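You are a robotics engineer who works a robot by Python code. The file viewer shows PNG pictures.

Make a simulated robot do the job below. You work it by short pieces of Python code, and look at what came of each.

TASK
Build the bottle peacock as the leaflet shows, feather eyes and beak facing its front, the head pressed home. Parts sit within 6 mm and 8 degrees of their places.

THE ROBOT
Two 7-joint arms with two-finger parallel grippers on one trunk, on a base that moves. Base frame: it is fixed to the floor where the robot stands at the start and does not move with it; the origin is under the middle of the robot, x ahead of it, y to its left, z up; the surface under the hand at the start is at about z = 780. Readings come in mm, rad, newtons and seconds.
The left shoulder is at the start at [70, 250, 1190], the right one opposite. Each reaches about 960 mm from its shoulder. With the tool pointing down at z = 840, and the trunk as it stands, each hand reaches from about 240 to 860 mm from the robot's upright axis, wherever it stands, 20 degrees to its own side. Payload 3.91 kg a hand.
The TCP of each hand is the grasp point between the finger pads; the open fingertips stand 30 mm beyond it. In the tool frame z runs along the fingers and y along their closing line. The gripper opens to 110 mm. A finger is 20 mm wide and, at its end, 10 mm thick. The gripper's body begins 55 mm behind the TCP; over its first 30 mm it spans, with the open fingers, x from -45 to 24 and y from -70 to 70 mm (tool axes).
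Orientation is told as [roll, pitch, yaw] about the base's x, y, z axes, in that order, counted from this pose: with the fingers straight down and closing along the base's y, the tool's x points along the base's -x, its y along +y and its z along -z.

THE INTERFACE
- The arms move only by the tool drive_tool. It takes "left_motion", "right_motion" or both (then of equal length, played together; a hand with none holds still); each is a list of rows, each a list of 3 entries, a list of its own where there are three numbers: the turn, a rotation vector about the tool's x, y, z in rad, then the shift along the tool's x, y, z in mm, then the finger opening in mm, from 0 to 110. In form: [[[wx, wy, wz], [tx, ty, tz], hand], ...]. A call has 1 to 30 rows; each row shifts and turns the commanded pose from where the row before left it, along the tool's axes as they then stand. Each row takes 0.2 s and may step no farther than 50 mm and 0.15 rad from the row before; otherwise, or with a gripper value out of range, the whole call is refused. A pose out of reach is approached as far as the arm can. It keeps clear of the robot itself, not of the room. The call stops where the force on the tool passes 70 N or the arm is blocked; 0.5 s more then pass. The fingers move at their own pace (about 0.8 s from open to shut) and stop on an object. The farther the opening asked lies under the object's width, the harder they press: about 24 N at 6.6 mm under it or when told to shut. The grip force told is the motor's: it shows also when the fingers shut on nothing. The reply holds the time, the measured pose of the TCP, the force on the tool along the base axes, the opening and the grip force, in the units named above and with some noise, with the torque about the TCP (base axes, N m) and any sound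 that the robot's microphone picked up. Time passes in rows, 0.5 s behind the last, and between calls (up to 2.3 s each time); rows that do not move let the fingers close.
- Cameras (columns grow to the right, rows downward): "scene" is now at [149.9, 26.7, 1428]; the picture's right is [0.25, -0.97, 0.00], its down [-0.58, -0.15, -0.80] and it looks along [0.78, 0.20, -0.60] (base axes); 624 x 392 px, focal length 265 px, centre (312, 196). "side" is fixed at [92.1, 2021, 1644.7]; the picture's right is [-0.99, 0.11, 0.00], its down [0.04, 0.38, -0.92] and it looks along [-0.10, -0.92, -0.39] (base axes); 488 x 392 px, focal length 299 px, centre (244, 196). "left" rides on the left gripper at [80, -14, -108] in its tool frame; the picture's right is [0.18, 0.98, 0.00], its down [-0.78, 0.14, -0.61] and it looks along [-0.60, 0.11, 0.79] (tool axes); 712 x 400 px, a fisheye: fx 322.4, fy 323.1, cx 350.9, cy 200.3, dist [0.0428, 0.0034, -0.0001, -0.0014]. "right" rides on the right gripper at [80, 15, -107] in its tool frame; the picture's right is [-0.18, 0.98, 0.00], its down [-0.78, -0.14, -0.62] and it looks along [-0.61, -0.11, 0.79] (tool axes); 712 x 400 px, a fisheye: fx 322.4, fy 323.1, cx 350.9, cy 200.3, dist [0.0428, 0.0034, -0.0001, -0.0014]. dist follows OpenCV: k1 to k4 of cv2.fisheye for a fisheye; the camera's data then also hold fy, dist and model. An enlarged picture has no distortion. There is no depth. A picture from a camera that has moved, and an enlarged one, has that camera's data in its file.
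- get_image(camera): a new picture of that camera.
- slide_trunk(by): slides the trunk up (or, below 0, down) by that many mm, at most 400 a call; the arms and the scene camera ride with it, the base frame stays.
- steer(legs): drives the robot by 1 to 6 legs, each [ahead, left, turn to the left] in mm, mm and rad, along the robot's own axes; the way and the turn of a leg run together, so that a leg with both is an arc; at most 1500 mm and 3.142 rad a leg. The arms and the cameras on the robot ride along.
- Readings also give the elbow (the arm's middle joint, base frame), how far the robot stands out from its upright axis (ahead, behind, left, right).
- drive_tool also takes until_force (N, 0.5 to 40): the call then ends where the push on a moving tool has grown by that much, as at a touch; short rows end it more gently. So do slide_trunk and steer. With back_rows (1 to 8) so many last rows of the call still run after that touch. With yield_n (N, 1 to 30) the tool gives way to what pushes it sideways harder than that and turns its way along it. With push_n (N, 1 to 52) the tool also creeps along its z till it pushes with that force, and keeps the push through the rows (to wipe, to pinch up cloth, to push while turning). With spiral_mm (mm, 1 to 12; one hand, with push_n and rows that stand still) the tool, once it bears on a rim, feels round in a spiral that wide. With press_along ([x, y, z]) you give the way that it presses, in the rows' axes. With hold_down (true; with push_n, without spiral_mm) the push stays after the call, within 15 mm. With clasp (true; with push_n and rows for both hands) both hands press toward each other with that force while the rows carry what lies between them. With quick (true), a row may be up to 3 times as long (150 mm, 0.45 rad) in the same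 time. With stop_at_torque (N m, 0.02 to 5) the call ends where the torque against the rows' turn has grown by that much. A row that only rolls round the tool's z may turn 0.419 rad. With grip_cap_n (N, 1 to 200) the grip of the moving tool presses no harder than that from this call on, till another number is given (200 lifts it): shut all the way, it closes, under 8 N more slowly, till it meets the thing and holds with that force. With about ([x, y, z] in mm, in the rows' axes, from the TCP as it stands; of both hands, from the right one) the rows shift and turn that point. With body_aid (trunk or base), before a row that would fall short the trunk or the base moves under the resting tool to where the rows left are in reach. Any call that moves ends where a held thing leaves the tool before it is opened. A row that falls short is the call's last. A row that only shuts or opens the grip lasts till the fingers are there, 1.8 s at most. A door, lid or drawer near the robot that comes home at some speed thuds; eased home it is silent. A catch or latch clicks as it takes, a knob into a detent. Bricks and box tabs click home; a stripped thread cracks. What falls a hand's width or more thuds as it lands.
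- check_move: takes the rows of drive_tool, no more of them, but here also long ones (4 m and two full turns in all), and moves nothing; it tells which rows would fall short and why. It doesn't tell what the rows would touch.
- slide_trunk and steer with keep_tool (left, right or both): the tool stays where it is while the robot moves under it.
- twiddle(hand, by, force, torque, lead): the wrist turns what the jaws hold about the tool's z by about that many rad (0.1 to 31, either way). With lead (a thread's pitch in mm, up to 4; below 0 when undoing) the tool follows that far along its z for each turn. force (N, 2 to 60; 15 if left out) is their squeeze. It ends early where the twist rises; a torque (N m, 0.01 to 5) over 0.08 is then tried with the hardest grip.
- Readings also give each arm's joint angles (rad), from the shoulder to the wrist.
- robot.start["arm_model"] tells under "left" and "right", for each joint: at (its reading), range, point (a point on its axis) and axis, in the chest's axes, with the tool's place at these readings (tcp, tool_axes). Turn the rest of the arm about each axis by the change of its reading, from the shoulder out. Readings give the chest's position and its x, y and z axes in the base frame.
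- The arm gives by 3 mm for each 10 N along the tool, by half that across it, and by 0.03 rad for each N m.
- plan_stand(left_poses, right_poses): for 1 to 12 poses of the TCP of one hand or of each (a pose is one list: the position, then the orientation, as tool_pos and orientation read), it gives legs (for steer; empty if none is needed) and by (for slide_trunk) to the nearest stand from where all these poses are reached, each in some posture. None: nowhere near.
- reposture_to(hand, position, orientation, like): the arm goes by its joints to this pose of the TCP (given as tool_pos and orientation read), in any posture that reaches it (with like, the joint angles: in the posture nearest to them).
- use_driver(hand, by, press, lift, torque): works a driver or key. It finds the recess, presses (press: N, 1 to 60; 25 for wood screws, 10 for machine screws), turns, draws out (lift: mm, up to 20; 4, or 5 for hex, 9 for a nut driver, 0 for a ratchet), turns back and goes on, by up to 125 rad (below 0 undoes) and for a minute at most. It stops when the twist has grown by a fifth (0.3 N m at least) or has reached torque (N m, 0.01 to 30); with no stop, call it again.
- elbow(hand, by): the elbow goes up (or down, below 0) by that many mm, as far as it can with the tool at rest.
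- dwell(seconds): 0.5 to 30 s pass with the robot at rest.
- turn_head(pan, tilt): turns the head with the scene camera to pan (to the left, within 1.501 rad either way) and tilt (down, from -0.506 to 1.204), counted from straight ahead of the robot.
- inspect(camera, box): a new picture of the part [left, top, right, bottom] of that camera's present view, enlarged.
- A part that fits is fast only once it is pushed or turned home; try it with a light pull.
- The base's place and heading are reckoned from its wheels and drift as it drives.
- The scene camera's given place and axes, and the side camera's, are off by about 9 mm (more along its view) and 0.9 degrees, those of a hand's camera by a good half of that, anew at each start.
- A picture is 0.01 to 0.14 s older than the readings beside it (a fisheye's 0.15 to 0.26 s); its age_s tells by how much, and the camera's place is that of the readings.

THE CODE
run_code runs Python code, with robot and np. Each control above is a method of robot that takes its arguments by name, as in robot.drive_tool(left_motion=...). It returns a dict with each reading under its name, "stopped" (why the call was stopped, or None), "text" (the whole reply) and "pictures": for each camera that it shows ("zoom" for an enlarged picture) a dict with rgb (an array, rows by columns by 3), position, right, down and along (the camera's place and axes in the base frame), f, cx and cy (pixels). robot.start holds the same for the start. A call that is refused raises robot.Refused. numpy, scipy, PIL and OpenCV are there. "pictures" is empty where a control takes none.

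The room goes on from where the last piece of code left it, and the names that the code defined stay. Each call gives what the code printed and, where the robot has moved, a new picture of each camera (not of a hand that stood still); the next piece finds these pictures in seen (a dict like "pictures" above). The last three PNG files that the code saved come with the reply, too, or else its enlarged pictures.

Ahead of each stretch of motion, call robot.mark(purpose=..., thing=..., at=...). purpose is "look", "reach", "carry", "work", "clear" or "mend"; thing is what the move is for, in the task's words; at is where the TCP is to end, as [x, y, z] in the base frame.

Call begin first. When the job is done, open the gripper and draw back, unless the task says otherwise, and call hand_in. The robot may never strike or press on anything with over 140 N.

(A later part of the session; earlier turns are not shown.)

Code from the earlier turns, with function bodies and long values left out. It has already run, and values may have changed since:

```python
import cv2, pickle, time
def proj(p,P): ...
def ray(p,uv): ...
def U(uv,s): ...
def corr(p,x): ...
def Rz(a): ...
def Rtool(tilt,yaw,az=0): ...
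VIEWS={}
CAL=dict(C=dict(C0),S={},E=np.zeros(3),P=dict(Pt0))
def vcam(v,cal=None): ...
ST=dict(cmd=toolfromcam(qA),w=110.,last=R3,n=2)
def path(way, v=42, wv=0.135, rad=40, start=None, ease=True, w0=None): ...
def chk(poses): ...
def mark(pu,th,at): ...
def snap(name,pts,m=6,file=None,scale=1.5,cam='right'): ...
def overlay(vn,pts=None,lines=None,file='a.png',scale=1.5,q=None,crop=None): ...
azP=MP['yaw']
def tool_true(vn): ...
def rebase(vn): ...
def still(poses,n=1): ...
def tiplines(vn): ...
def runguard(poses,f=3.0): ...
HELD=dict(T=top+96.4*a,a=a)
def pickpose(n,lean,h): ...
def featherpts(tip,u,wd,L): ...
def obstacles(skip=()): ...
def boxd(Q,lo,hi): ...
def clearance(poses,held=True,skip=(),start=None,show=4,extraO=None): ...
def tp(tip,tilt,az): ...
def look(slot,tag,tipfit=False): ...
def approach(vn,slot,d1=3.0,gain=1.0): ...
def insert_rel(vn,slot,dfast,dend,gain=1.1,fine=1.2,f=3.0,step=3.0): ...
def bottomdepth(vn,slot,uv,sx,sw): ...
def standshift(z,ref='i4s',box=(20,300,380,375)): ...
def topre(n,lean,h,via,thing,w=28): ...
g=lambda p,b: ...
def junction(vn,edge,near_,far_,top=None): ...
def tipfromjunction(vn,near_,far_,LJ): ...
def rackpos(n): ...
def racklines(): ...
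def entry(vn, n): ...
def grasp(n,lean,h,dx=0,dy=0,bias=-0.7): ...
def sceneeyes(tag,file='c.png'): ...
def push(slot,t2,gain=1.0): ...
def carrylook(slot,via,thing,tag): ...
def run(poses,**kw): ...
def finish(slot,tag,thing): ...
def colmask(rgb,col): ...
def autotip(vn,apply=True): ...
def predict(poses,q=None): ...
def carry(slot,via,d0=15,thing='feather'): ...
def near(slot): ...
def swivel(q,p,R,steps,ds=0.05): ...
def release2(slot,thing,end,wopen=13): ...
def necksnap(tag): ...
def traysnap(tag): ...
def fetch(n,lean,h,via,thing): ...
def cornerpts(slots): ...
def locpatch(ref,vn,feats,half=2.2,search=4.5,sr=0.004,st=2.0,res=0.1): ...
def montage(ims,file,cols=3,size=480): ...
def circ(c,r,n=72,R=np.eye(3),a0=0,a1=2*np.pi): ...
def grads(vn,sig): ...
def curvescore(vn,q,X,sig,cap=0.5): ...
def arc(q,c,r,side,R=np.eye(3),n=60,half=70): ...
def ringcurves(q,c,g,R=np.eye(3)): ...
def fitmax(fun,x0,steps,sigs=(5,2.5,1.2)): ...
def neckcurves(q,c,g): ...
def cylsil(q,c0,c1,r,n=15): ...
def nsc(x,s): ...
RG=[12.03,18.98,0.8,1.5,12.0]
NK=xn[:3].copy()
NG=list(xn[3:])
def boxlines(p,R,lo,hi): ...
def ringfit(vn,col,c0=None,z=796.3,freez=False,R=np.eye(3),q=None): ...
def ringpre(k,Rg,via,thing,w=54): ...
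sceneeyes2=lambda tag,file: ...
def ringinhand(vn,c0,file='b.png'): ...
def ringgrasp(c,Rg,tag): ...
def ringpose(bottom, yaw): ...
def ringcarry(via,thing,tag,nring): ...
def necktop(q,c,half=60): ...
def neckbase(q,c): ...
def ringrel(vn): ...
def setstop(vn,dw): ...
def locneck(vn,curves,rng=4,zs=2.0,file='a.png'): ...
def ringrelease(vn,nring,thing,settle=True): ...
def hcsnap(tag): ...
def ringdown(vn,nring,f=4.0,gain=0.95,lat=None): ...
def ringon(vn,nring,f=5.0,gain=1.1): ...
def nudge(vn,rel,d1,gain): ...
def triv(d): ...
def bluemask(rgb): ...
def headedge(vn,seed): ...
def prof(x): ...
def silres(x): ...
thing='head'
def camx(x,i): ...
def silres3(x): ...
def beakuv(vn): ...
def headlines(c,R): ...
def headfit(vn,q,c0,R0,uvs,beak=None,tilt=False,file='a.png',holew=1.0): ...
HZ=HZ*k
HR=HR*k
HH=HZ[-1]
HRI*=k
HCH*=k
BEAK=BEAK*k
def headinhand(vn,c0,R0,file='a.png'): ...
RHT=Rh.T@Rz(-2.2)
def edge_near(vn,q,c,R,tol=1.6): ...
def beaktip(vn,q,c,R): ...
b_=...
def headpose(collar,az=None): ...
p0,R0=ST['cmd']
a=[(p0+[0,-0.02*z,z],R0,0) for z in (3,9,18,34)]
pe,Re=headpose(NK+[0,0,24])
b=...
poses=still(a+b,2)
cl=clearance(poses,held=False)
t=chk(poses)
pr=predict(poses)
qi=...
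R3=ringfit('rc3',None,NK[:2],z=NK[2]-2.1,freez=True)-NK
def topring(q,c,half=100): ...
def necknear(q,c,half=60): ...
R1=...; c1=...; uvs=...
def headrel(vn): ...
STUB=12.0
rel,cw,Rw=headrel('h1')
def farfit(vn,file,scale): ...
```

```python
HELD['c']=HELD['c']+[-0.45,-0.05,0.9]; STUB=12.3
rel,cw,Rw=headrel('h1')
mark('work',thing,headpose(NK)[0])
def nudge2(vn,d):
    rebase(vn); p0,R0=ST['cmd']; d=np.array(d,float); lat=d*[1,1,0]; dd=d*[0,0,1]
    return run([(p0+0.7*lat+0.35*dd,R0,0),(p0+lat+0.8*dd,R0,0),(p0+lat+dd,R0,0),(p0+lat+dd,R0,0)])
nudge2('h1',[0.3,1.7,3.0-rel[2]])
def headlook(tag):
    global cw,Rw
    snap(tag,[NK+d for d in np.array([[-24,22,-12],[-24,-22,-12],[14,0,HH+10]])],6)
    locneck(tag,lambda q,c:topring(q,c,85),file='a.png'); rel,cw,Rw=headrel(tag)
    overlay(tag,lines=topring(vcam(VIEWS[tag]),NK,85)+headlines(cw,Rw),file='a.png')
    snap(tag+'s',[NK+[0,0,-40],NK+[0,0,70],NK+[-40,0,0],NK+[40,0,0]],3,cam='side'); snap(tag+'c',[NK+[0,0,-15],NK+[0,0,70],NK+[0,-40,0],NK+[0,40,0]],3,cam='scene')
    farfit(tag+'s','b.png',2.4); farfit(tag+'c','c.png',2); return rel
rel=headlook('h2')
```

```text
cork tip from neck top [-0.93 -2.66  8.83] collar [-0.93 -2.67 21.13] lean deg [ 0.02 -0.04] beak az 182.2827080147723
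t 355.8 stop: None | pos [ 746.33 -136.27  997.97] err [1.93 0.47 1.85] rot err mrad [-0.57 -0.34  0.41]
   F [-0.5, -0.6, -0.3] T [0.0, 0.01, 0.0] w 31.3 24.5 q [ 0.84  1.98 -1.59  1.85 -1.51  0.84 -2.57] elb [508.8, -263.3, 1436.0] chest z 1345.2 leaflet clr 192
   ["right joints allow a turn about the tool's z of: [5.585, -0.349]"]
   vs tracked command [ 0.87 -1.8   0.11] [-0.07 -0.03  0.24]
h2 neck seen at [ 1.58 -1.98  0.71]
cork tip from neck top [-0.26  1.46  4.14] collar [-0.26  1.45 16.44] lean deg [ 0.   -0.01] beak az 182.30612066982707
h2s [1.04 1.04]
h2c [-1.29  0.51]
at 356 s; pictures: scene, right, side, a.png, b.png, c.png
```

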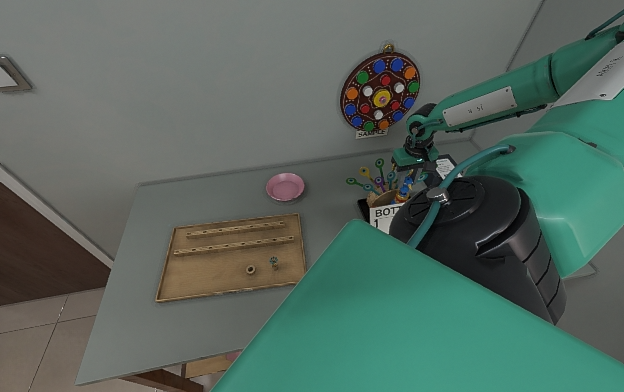

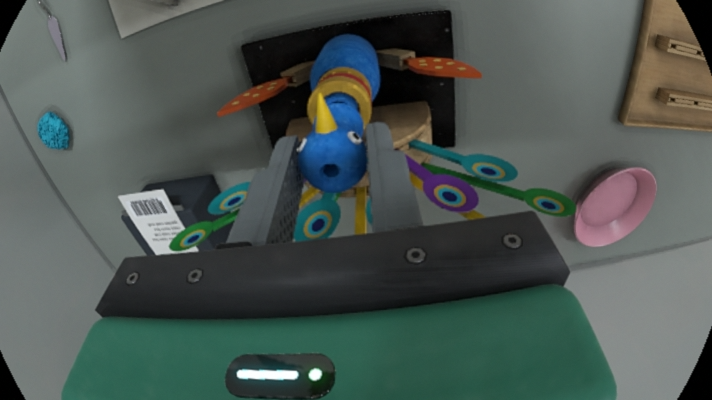

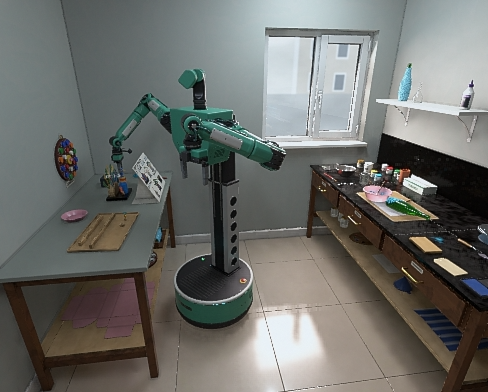

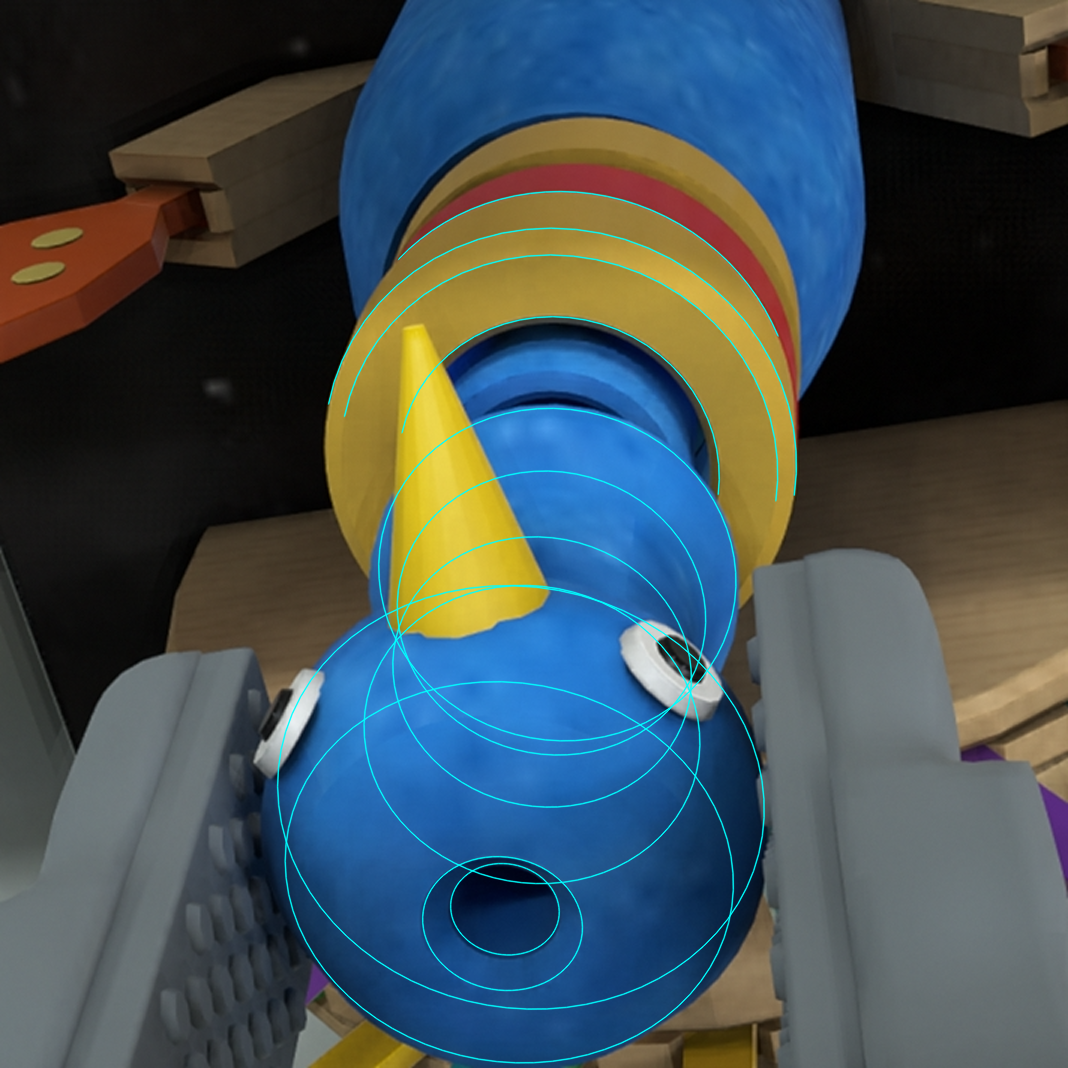

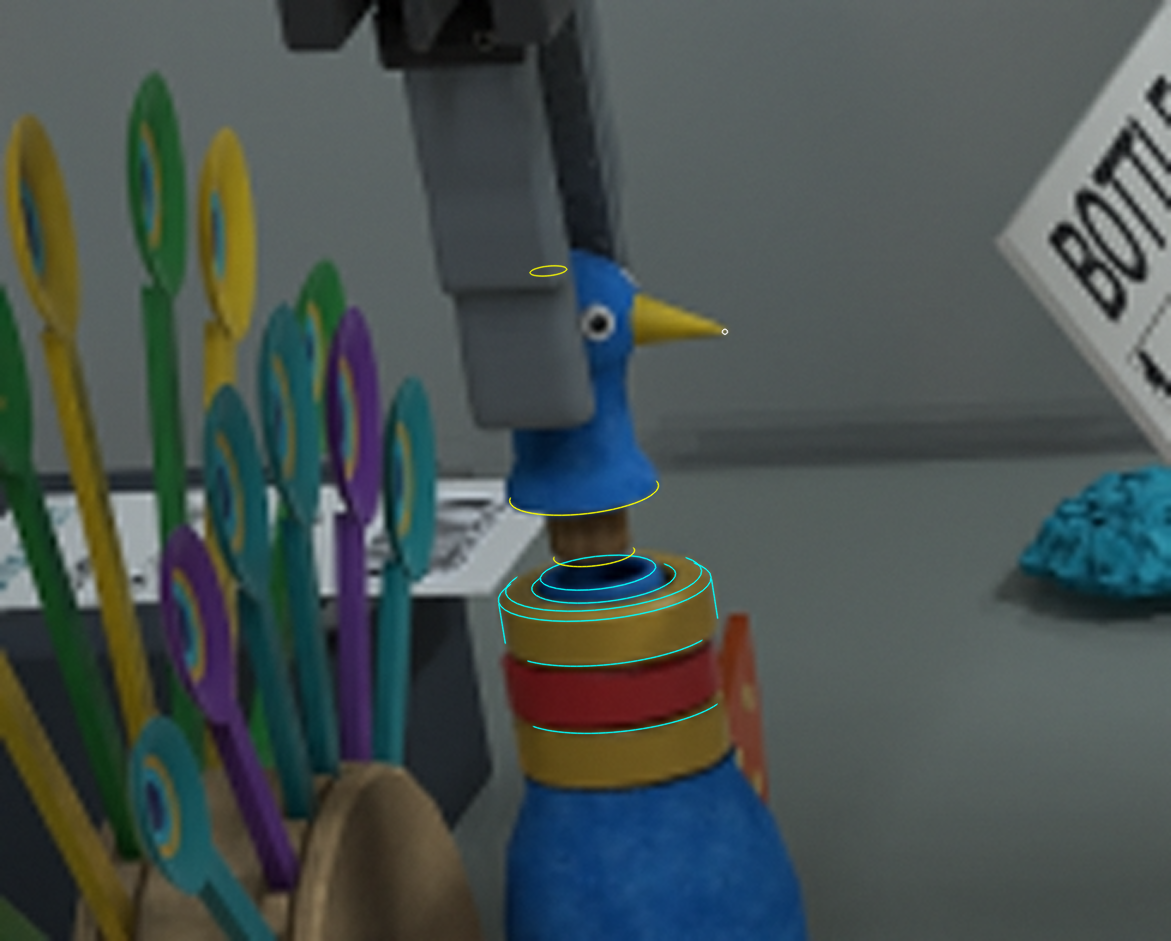

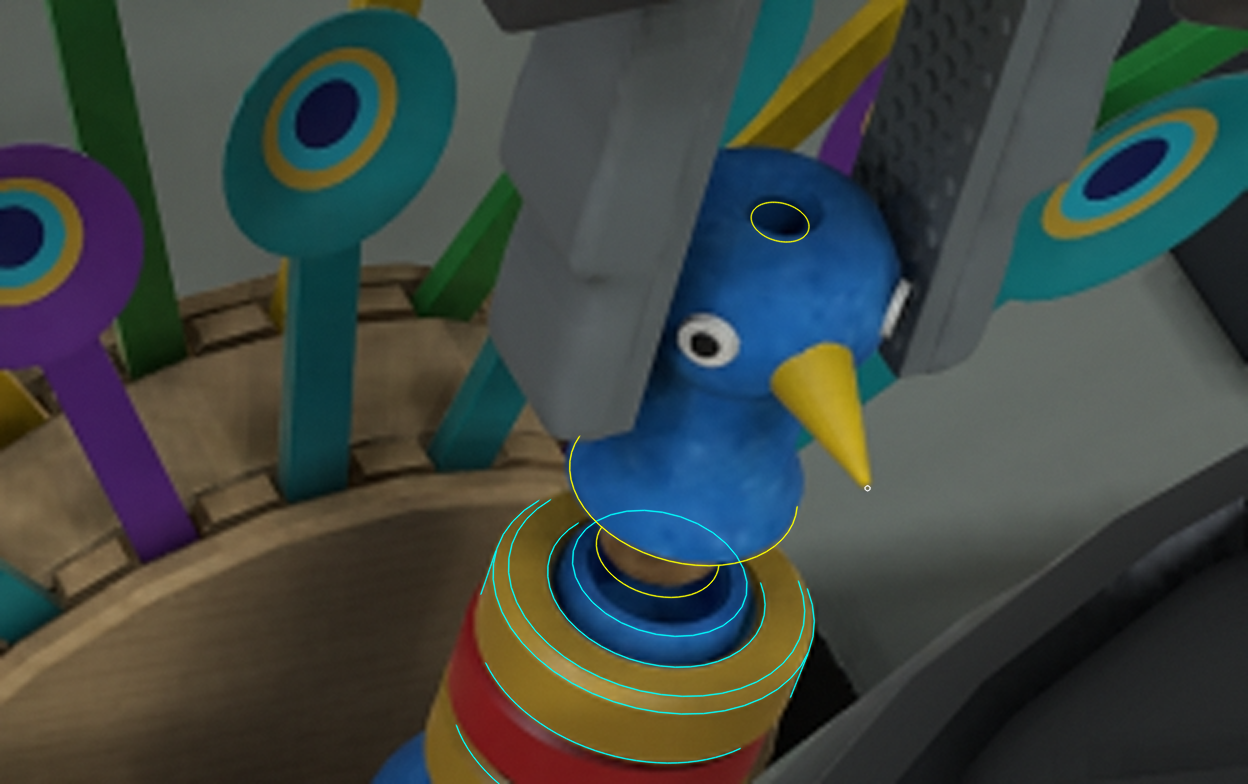

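```python
rebase('h2'); p0,R0=ST['cmd']; lat=np.array([0.0,-1.1,0]); d0=rel[2]
ds=[3.4,2.2,1.0,-0.2,-1.4,-2.6]+list(np.arange(-4.4,-16,-1.6))
r=runguard([(p0+lat+[0,0,d-d0],R0,0) for d in ds],6.0)
rel=headlook('h3')
```

```text
t 358.6 stop: stopped in row 12 (right hand): the force on the tool changed by as much as was asked; the commanded pose now lies on the row's line, as far along as the tool got | pos [ 747.   -136.37  985.26] err [ 2.26 -0.98  7.74] rot err mrad [ 2.71 -1.63  0.14]
   F [-0.1, 0.9, -1.3] T [0.03, -0.01, -0.01] w 31.3 24.6 q [ 0.83  1.96 -1.61  1.84 -1.51  0.81 -2.57] elb [513.5, -259.7, 1436.4] chest z 1345.1 leaflet clr 183
   ["right joints allow a turn about the tool's z of: [5.585, -0.349]", "stopped in row 12 (right hand): the force on the tool changed by as much as was asked; the commanded pose now lies on the row's line, as far along as the tool got"]
   vs tracked command [ 1.33 -0.35 -0.  ] [ 2.65 -1.66  0.32]
h3 neck seen at [ 1.4  -0.95  0.07]
cork tip from neck top [ 0.71  0.5  -7.93] collar [0.69 0.47 4.37] lean deg [-0.09 -0.16] beak az 182.3140451275571
h3s [1.04 1.01]
h3c [-1.11  0.51]
at 359 s; pictures: scene, right, side, a.png, b.png, c.png
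```

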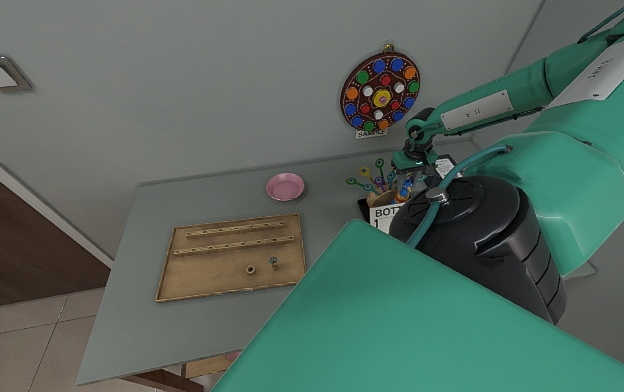

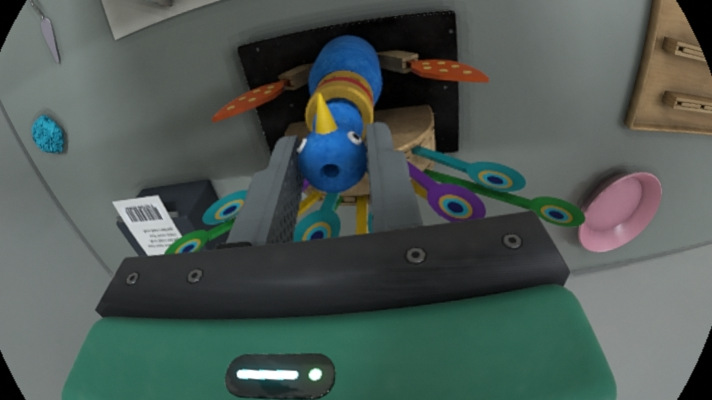

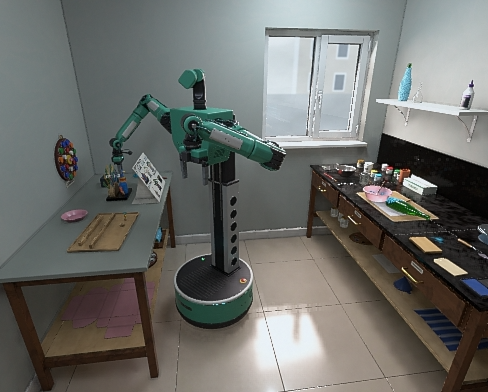

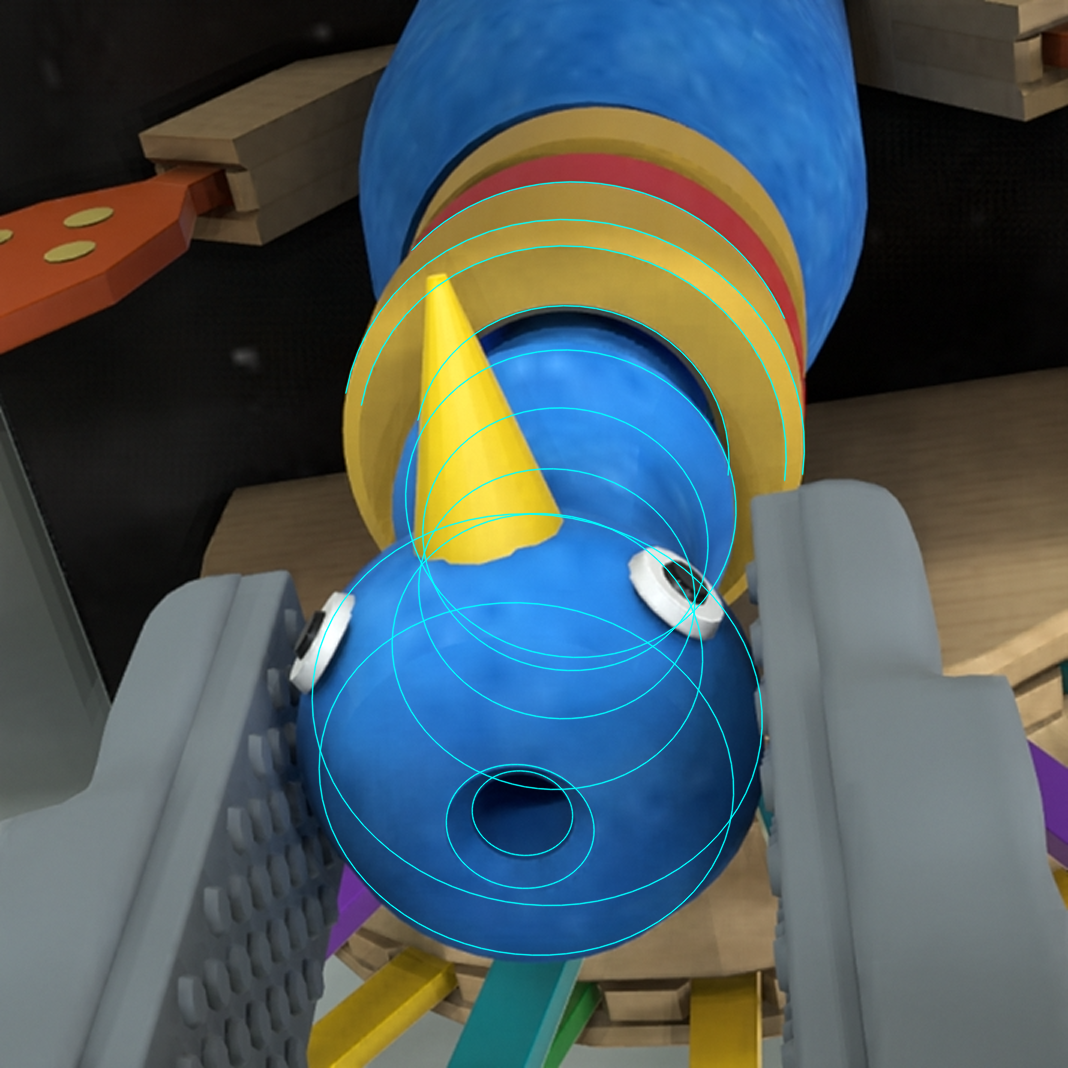

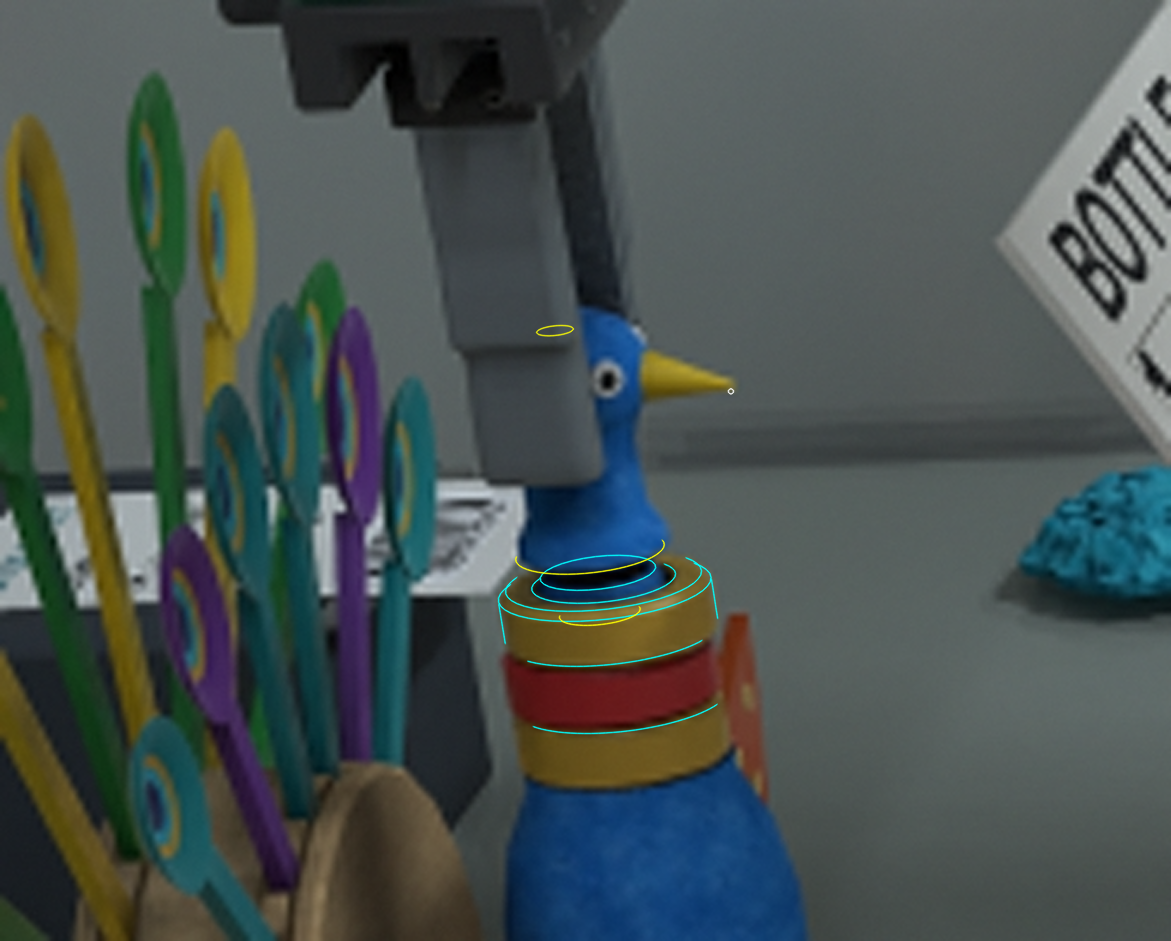

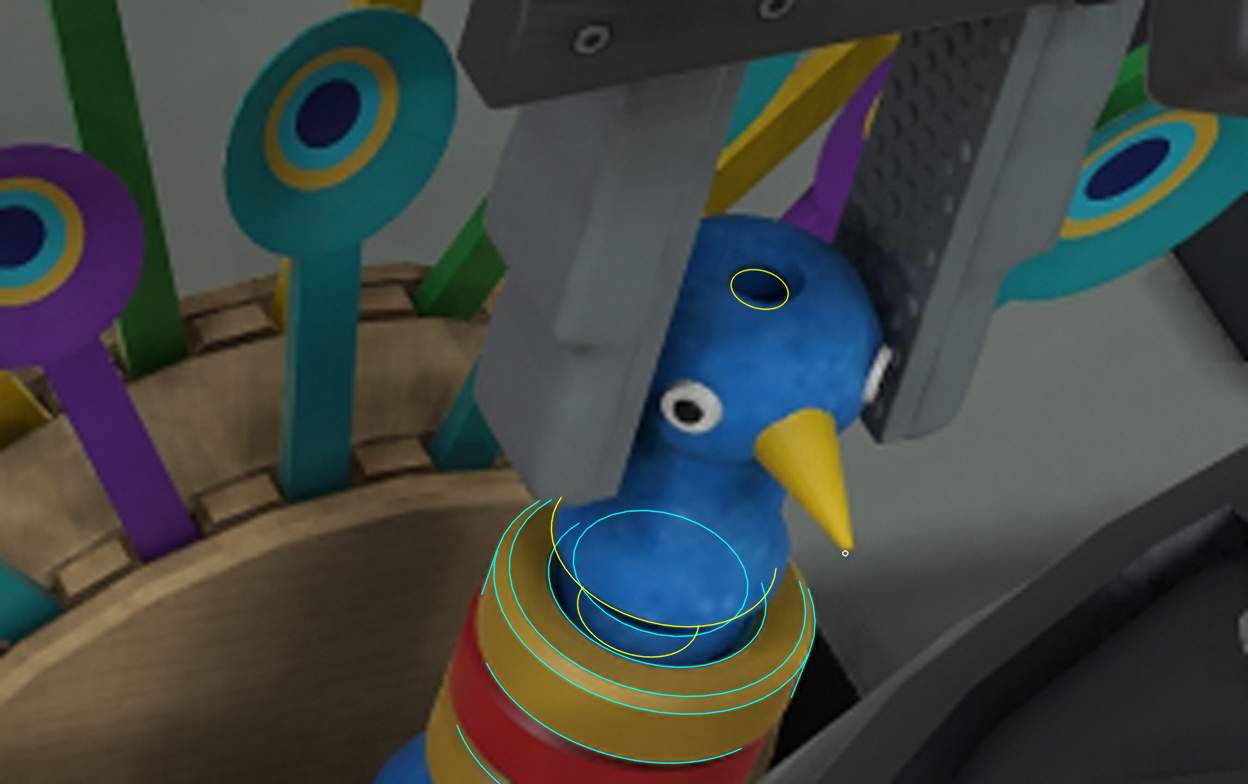

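```python
rebase('h3'); p0,R0=ST['cmd']; lat=np.array([-0.7,-0.4,0])
pa=[float(a) for a in R0.T@[0,0,-1.]]
r=run([(p0+lat,R0,0)]*10,push_n=25,press_along=pa); print(r['text'])
rel=headlook('h4')
```

```text
t 361.0 stop: None | pos [ 745.91 -136.76  966.3 ] err [  1.01  -0.94 -18.89] rot err mrad [-3.02 -1.15 -0.89]
   F [-0.5, 0.5, 11.8] T [0.03, 0.03, 0.03] w 31.3 23.7 q [ 0.81  1.92 -1.64  1.81 -1.52  0.77 -2.56] elb [523.3, -255.2, 1425.5] chest z 1345.5 leaflet clr 171
   ["right joints allow a turn about the tool's z of: [5.585, -0.349]", 'heard: snap']
   vs tracked command [ 0.63 -0.22 -0.  ] [-1.03 -2.39 -0.64]
time: 361.0
left_tool_pos: [157.7, 917.4, 1276.6]
left_orientation: [-0.003, 0.002, 0.753]
left_ft_force: [0.1, -0.3, 0.1]
left_mean force: [0.08, -0.06, 0.1]
left_torque: [-0.01, 0.0, -0.01]
left_width: 109.9
left_grip_force: 0.0
left_joint angles: [1.243, 1.227, -0.833, 1.792, 1.555, -2.011, 0.522]
left_elbow: [-165.1, 820.1, 1308.9]
right_tool_pos: [745.1, -135.8, 966.9]
right_orientation: [-0.04, -0.001, 0.039]
right_ft_force: [-0.5, 0.5, 11.8]
right_mean force: [0.11, 0.19, 12.88]
right_torque: [0.03, 0.03, 0.03]
right_width: 31.3
right_grip_force: 23.7
right_joint angles: [0.812, 1.922, -1.642, 1.81, -1.524, 0.766, -2.555]
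right_elbow: [523.3, -255.2, 1425.5]
right joints allow a turn about the tool's z of: [5.585, -0.349]
trunk travel left (down, up): [-781.0, 159.0]
robot x, y, heading: [104.8, 220.2, 0.751]
stands out: [574.0, 290.0, 702.0, 754.0]
chest position: [104.0, 220.0, 1345.5]
chest axes: [[0.7301, 0.6833, -0.0014], [-0.6833, 0.7301, -0.001], [0.0004, 0.0017, 1.0]]
head pan, tilt: [-0.918, 0.85]
heard: snap
h4 neck seen at [ 1.04 -0.65 -0.31]
cork tip from neck top [  0.05  -0.39 -26.5 ] collar [  0.02  -0.39 -14.2 ] lean deg [-0.16  0.01] beak az 182.2636744338503
h4s [0.91 0.97]
h4c [-1.07  0.45]
at 361 s; pictures: scene, right, side, a.png, b.png, c.png
```

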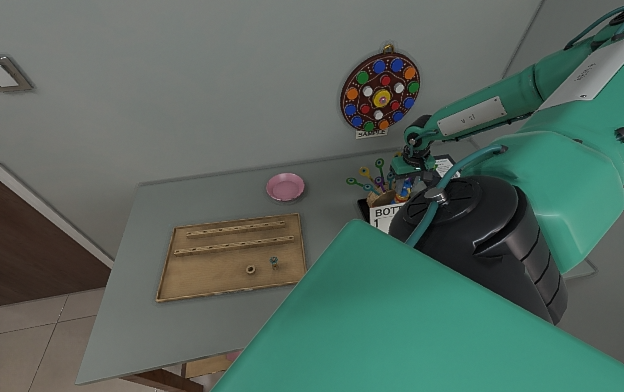

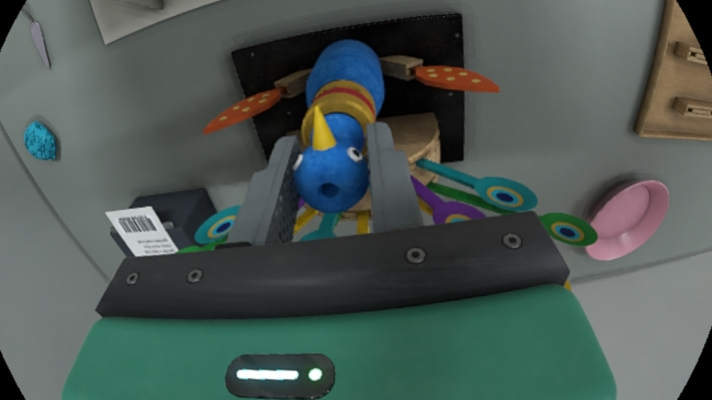

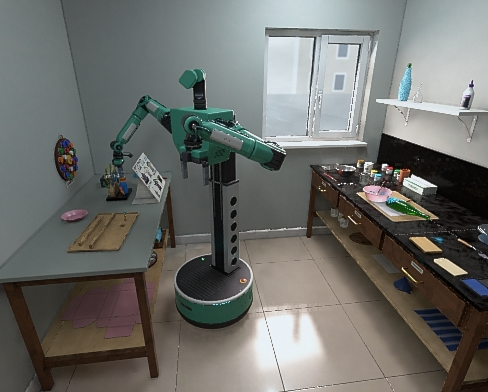

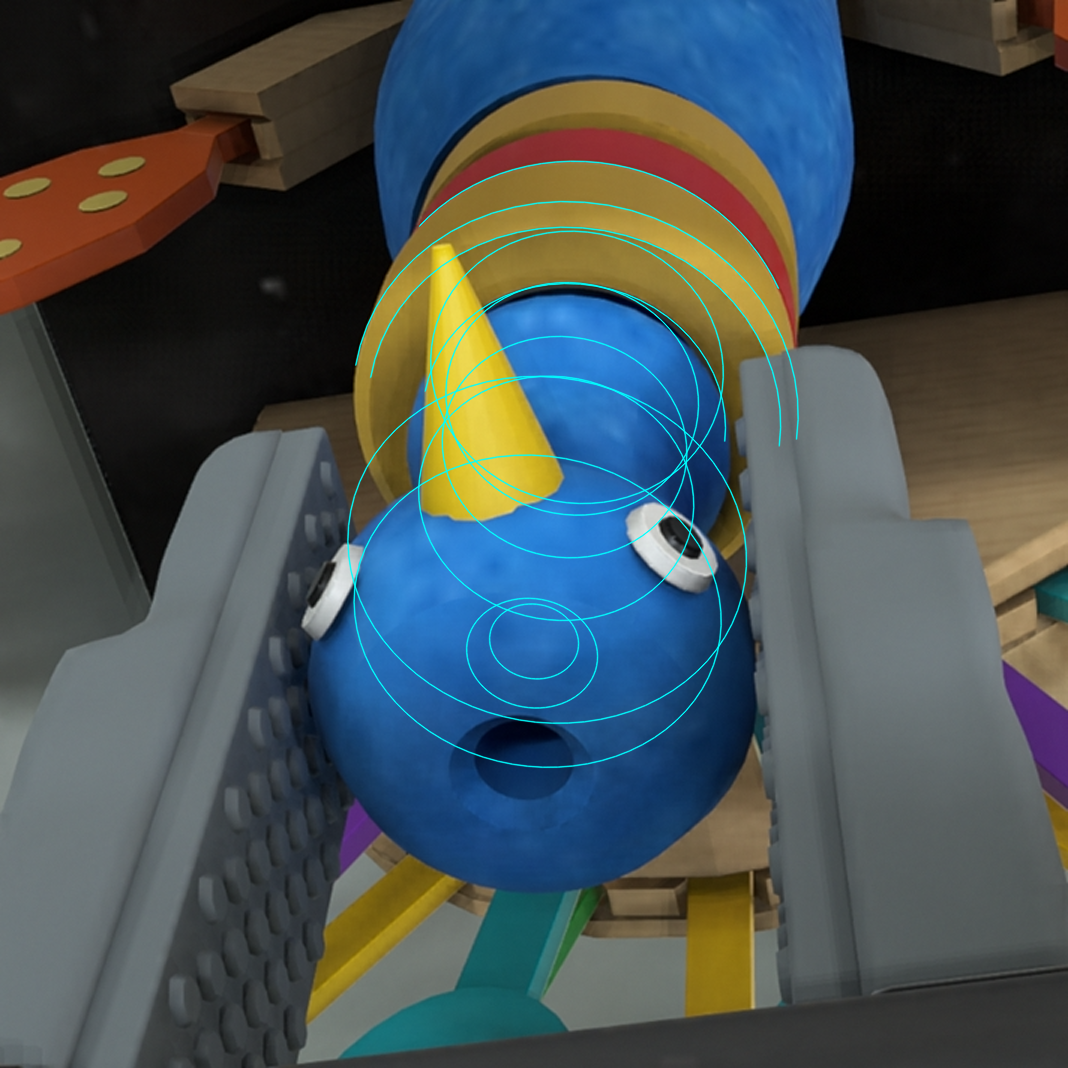

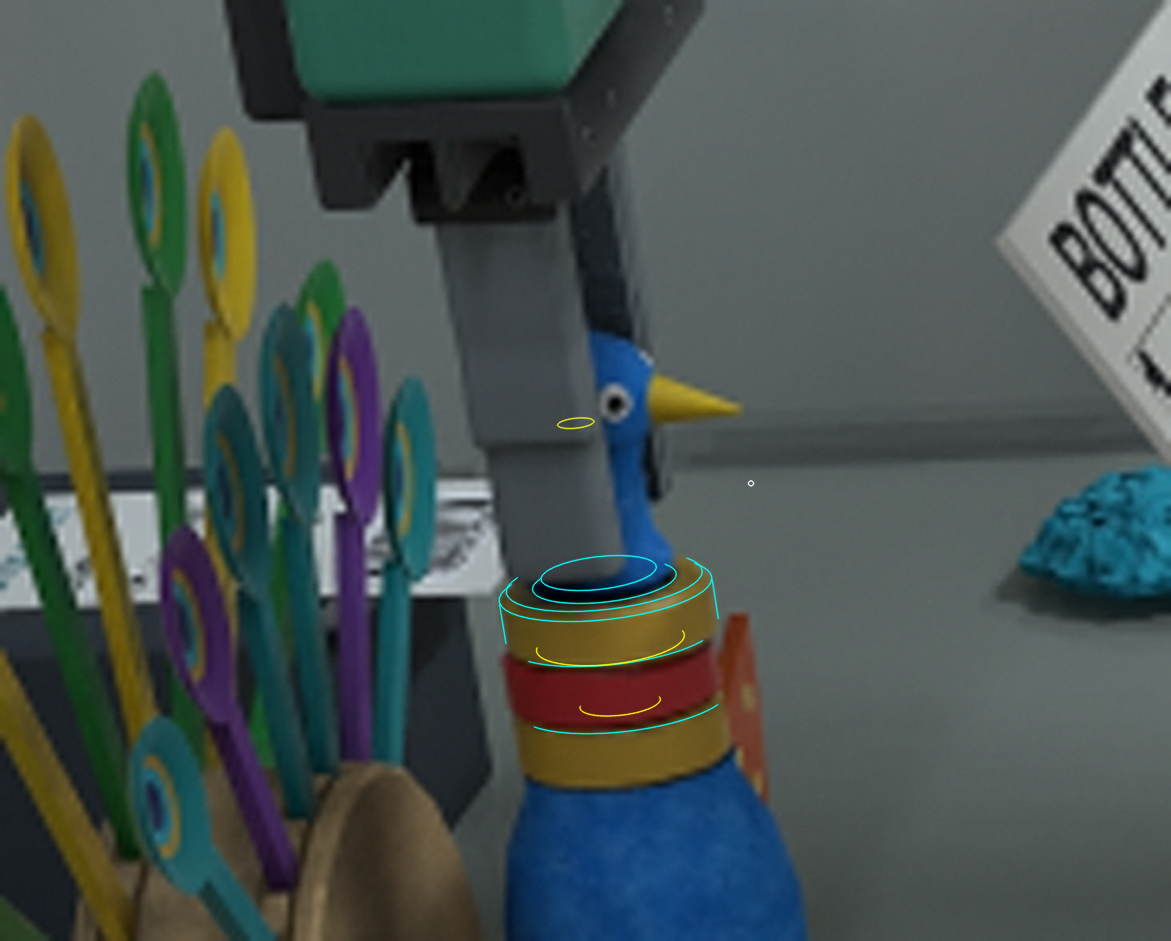

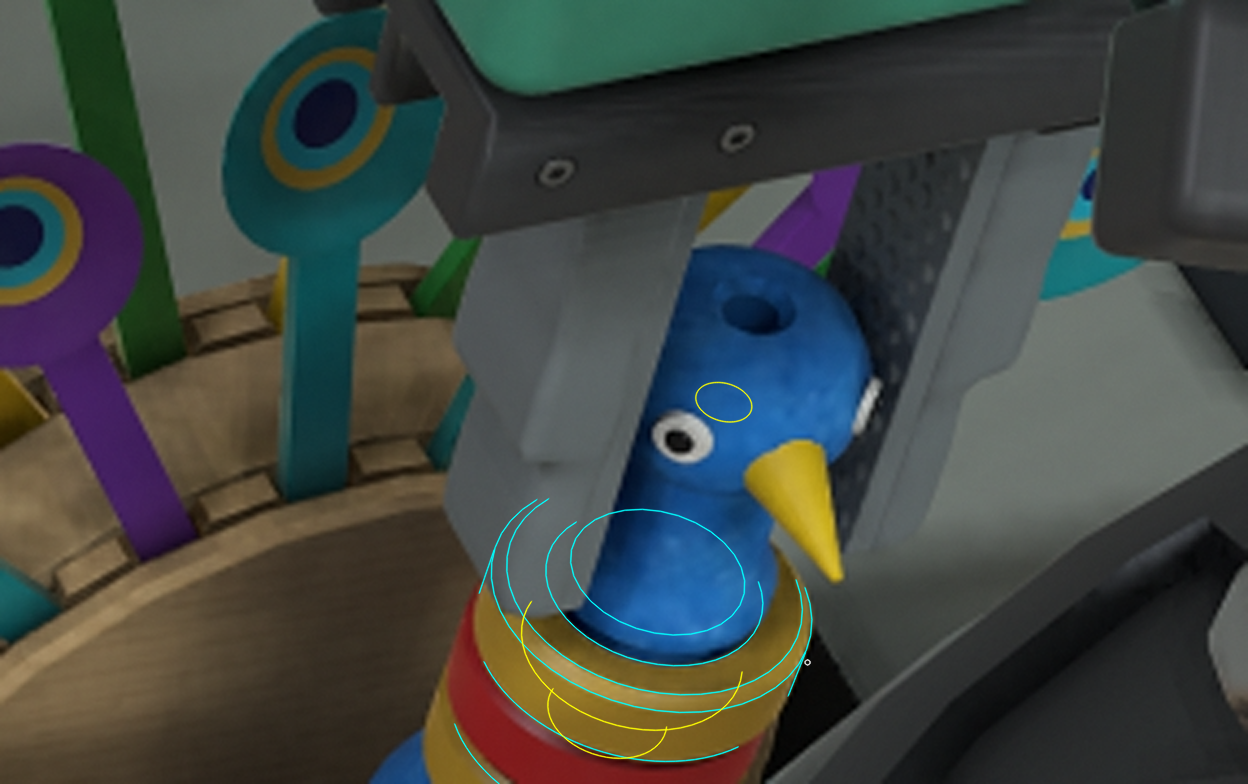

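```python
q=vcam(VIEWS['h4']); c1,R1=NK.copy(),Rz(azP)
uvs=edge_near('h4',q,c1,R1,1.2); bt=U((441,246),1.5); c1,R1=headfit('h4',q,c1,R1,uvs,bt,tilt=True,file='a.png'); print('collar from neck top',c1-NK,'lean',np.degrees(R1[:2,2]),'az',np.degrees(np.arctan2(-R1[1,0],-R1[0,0]))%360)
cw,Rw=NK.copy(),Rz(azP); farfit('h4s','b.png',2.4); farfit('h4c','c.png',2);
```

```text
h4 head collar [ 743.74 -136.53  927.67] rot deg [-0.07  0.66 -0.15] hole off [0.01 0.1 ] med res 0.45
collar from neck top [-1.02  0.23  0.7 ] lean [0.65 0.1 ] az 182.14203642183537
h4s [0.91 0.97]
h4c [-1.07  0.45]
at 361 s; pictures: a.png, b.png, c.png
```

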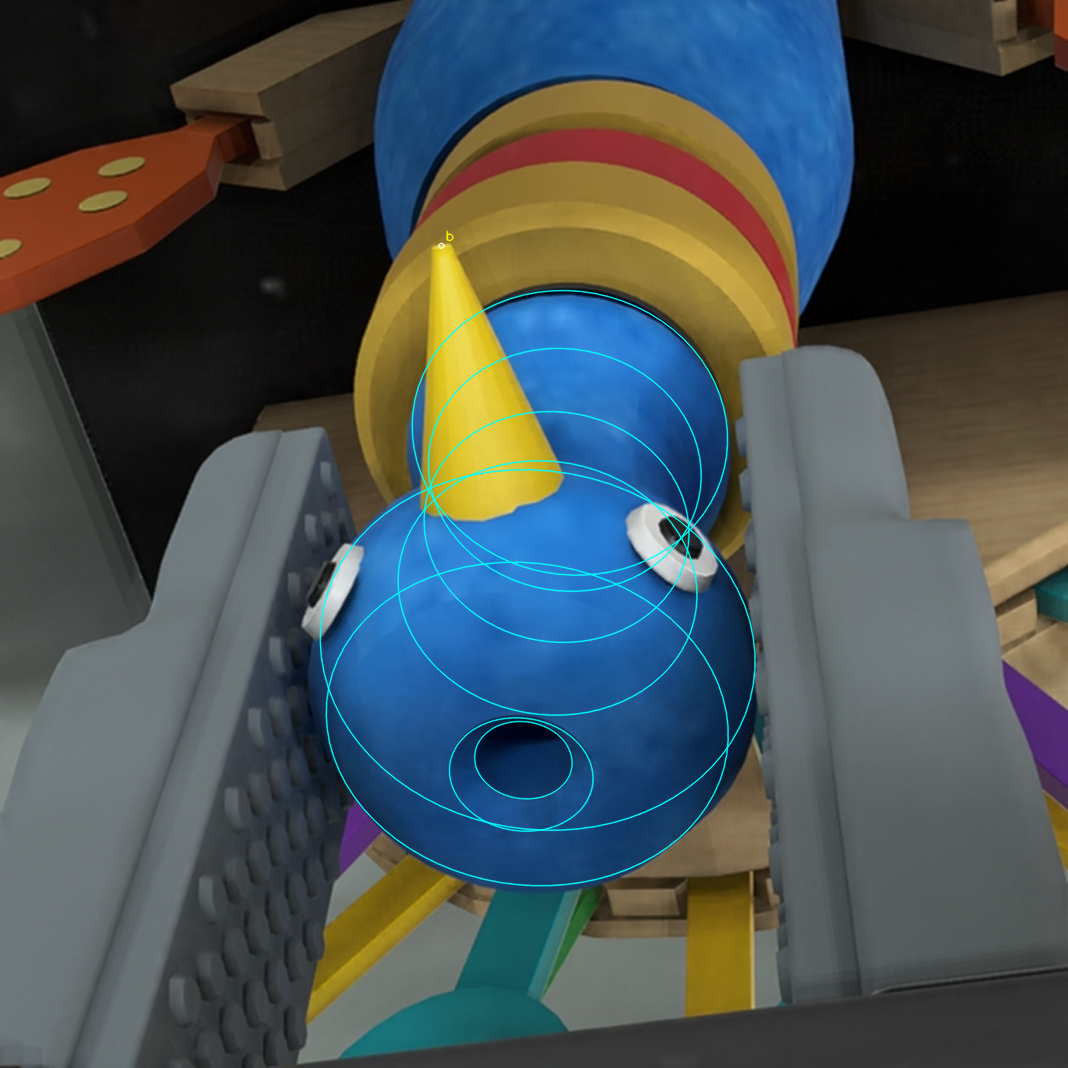

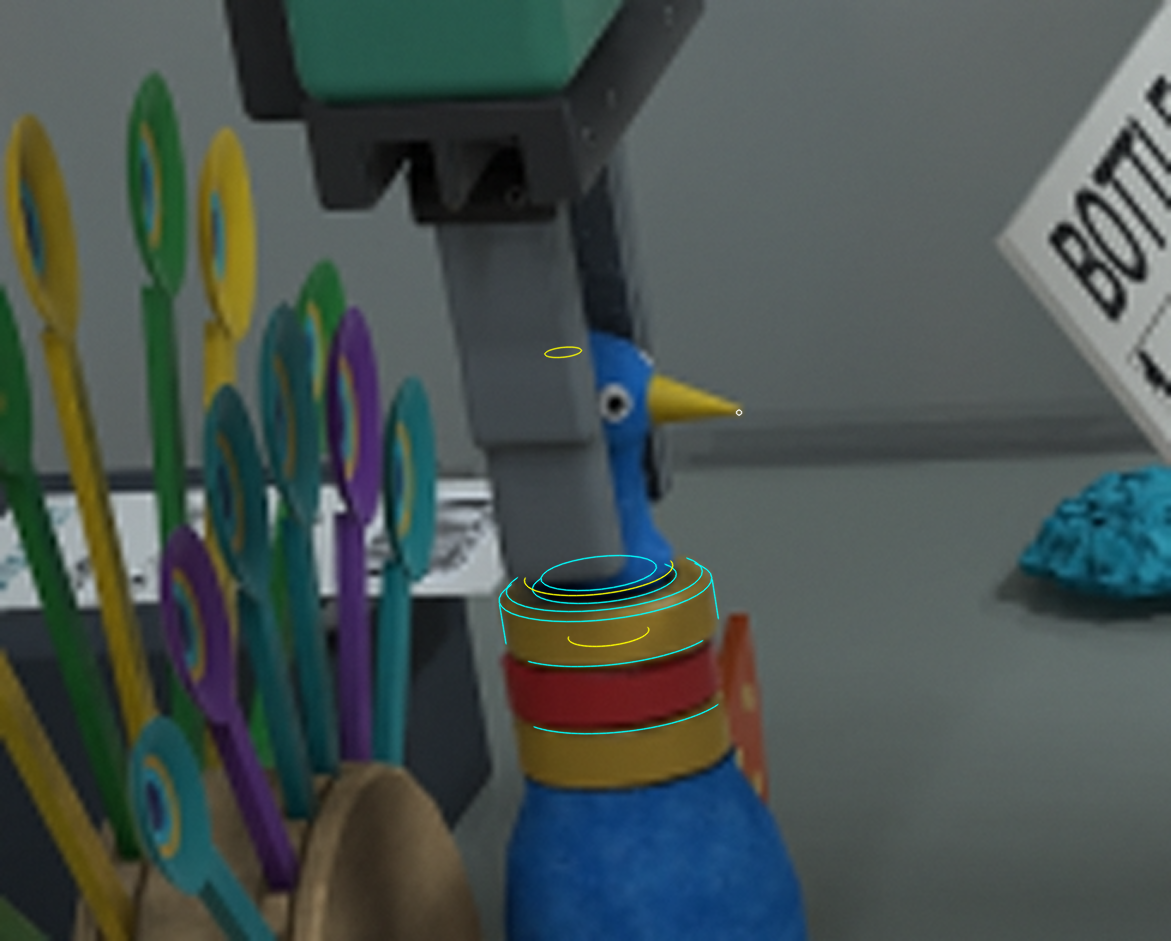

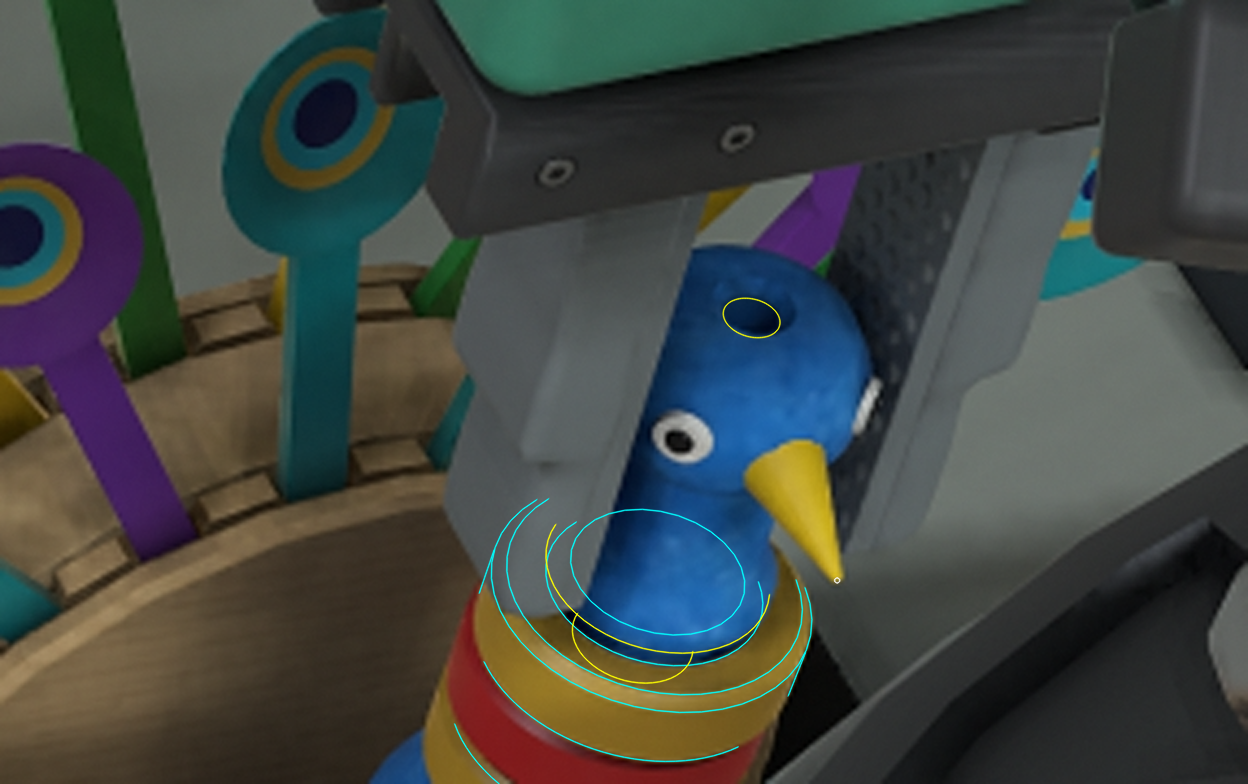

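```python
d=robot.dwell(seconds=0.5); F0=d['right_mean force'][2]; print(d['right_mean force'],d['right_tool_pos'])
rebase('h4'); p0,R0=ST['cmd']; up=max(F0,0)*0.3+1.2
mark('work',thing,p0+[0,0,up])
r=run([(p0+[0,0,up*k],R0,0) for k in (0.3,0.6,0.85,1,1,1)]); print(r['right_mean force'])
snap('h5',[NK+d for d in np.array([[-24,22,-12],[-24,-22,-12],[14,0,HH+10]])],6); locneck('h5',lambda q,c:topring(q,c,85),file='a.png'); q=vcam(VIEWS['h5'])
print('hand rose',tool_true('h5')[0]-tool_true('h4')[0]); overlay('h5',lines=topring(q,NK,85)+headlines(c1,R1),pts={'':c1+R1@BEAK},file='a.png')
snap('h5s',[NK+[0,0,-40],NK+[0,0,70],NK+[-40,0,0],NK+[40,0,0]],3,cam='side'); farfit('h5s','b.png',2.4);
```

```text
[-1.38, 0.08, 11.22] [745.2, -135.9, 966.7]
t 362.8 stop: None | pos [ 745.96 -136.72  966.18] err [ 1.09 -0.61 -5.  ] rot err mrad [0.11 1.47 0.39]
   F [0.2, -0.9, 2.5] T [-0.04, 0.01, -0.03] w 31.2 24.2 q [ 0.81  1.92 -1.64  1.81 -1.53  0.77 -2.55] elb [523.8, -257.5, 1427.1] chest z 1346.0 leaflet clr 170
   ["right joints allow a turn about the tool's z of: [5.585, -0.349]"]
   vs tracked command [ 0.51 -0.12 -4.69] [-0.66 -0.33 -0.09]
[0.21, -0.63, 1.87]
h5 neck seen at [ 0.92 -0.44  0.56]
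hand rose [ 0.17 -0.17 -1.  ]
h5s [0.89 0.98]
at 363 s; pictures: scene, side, a.png, b.png
```

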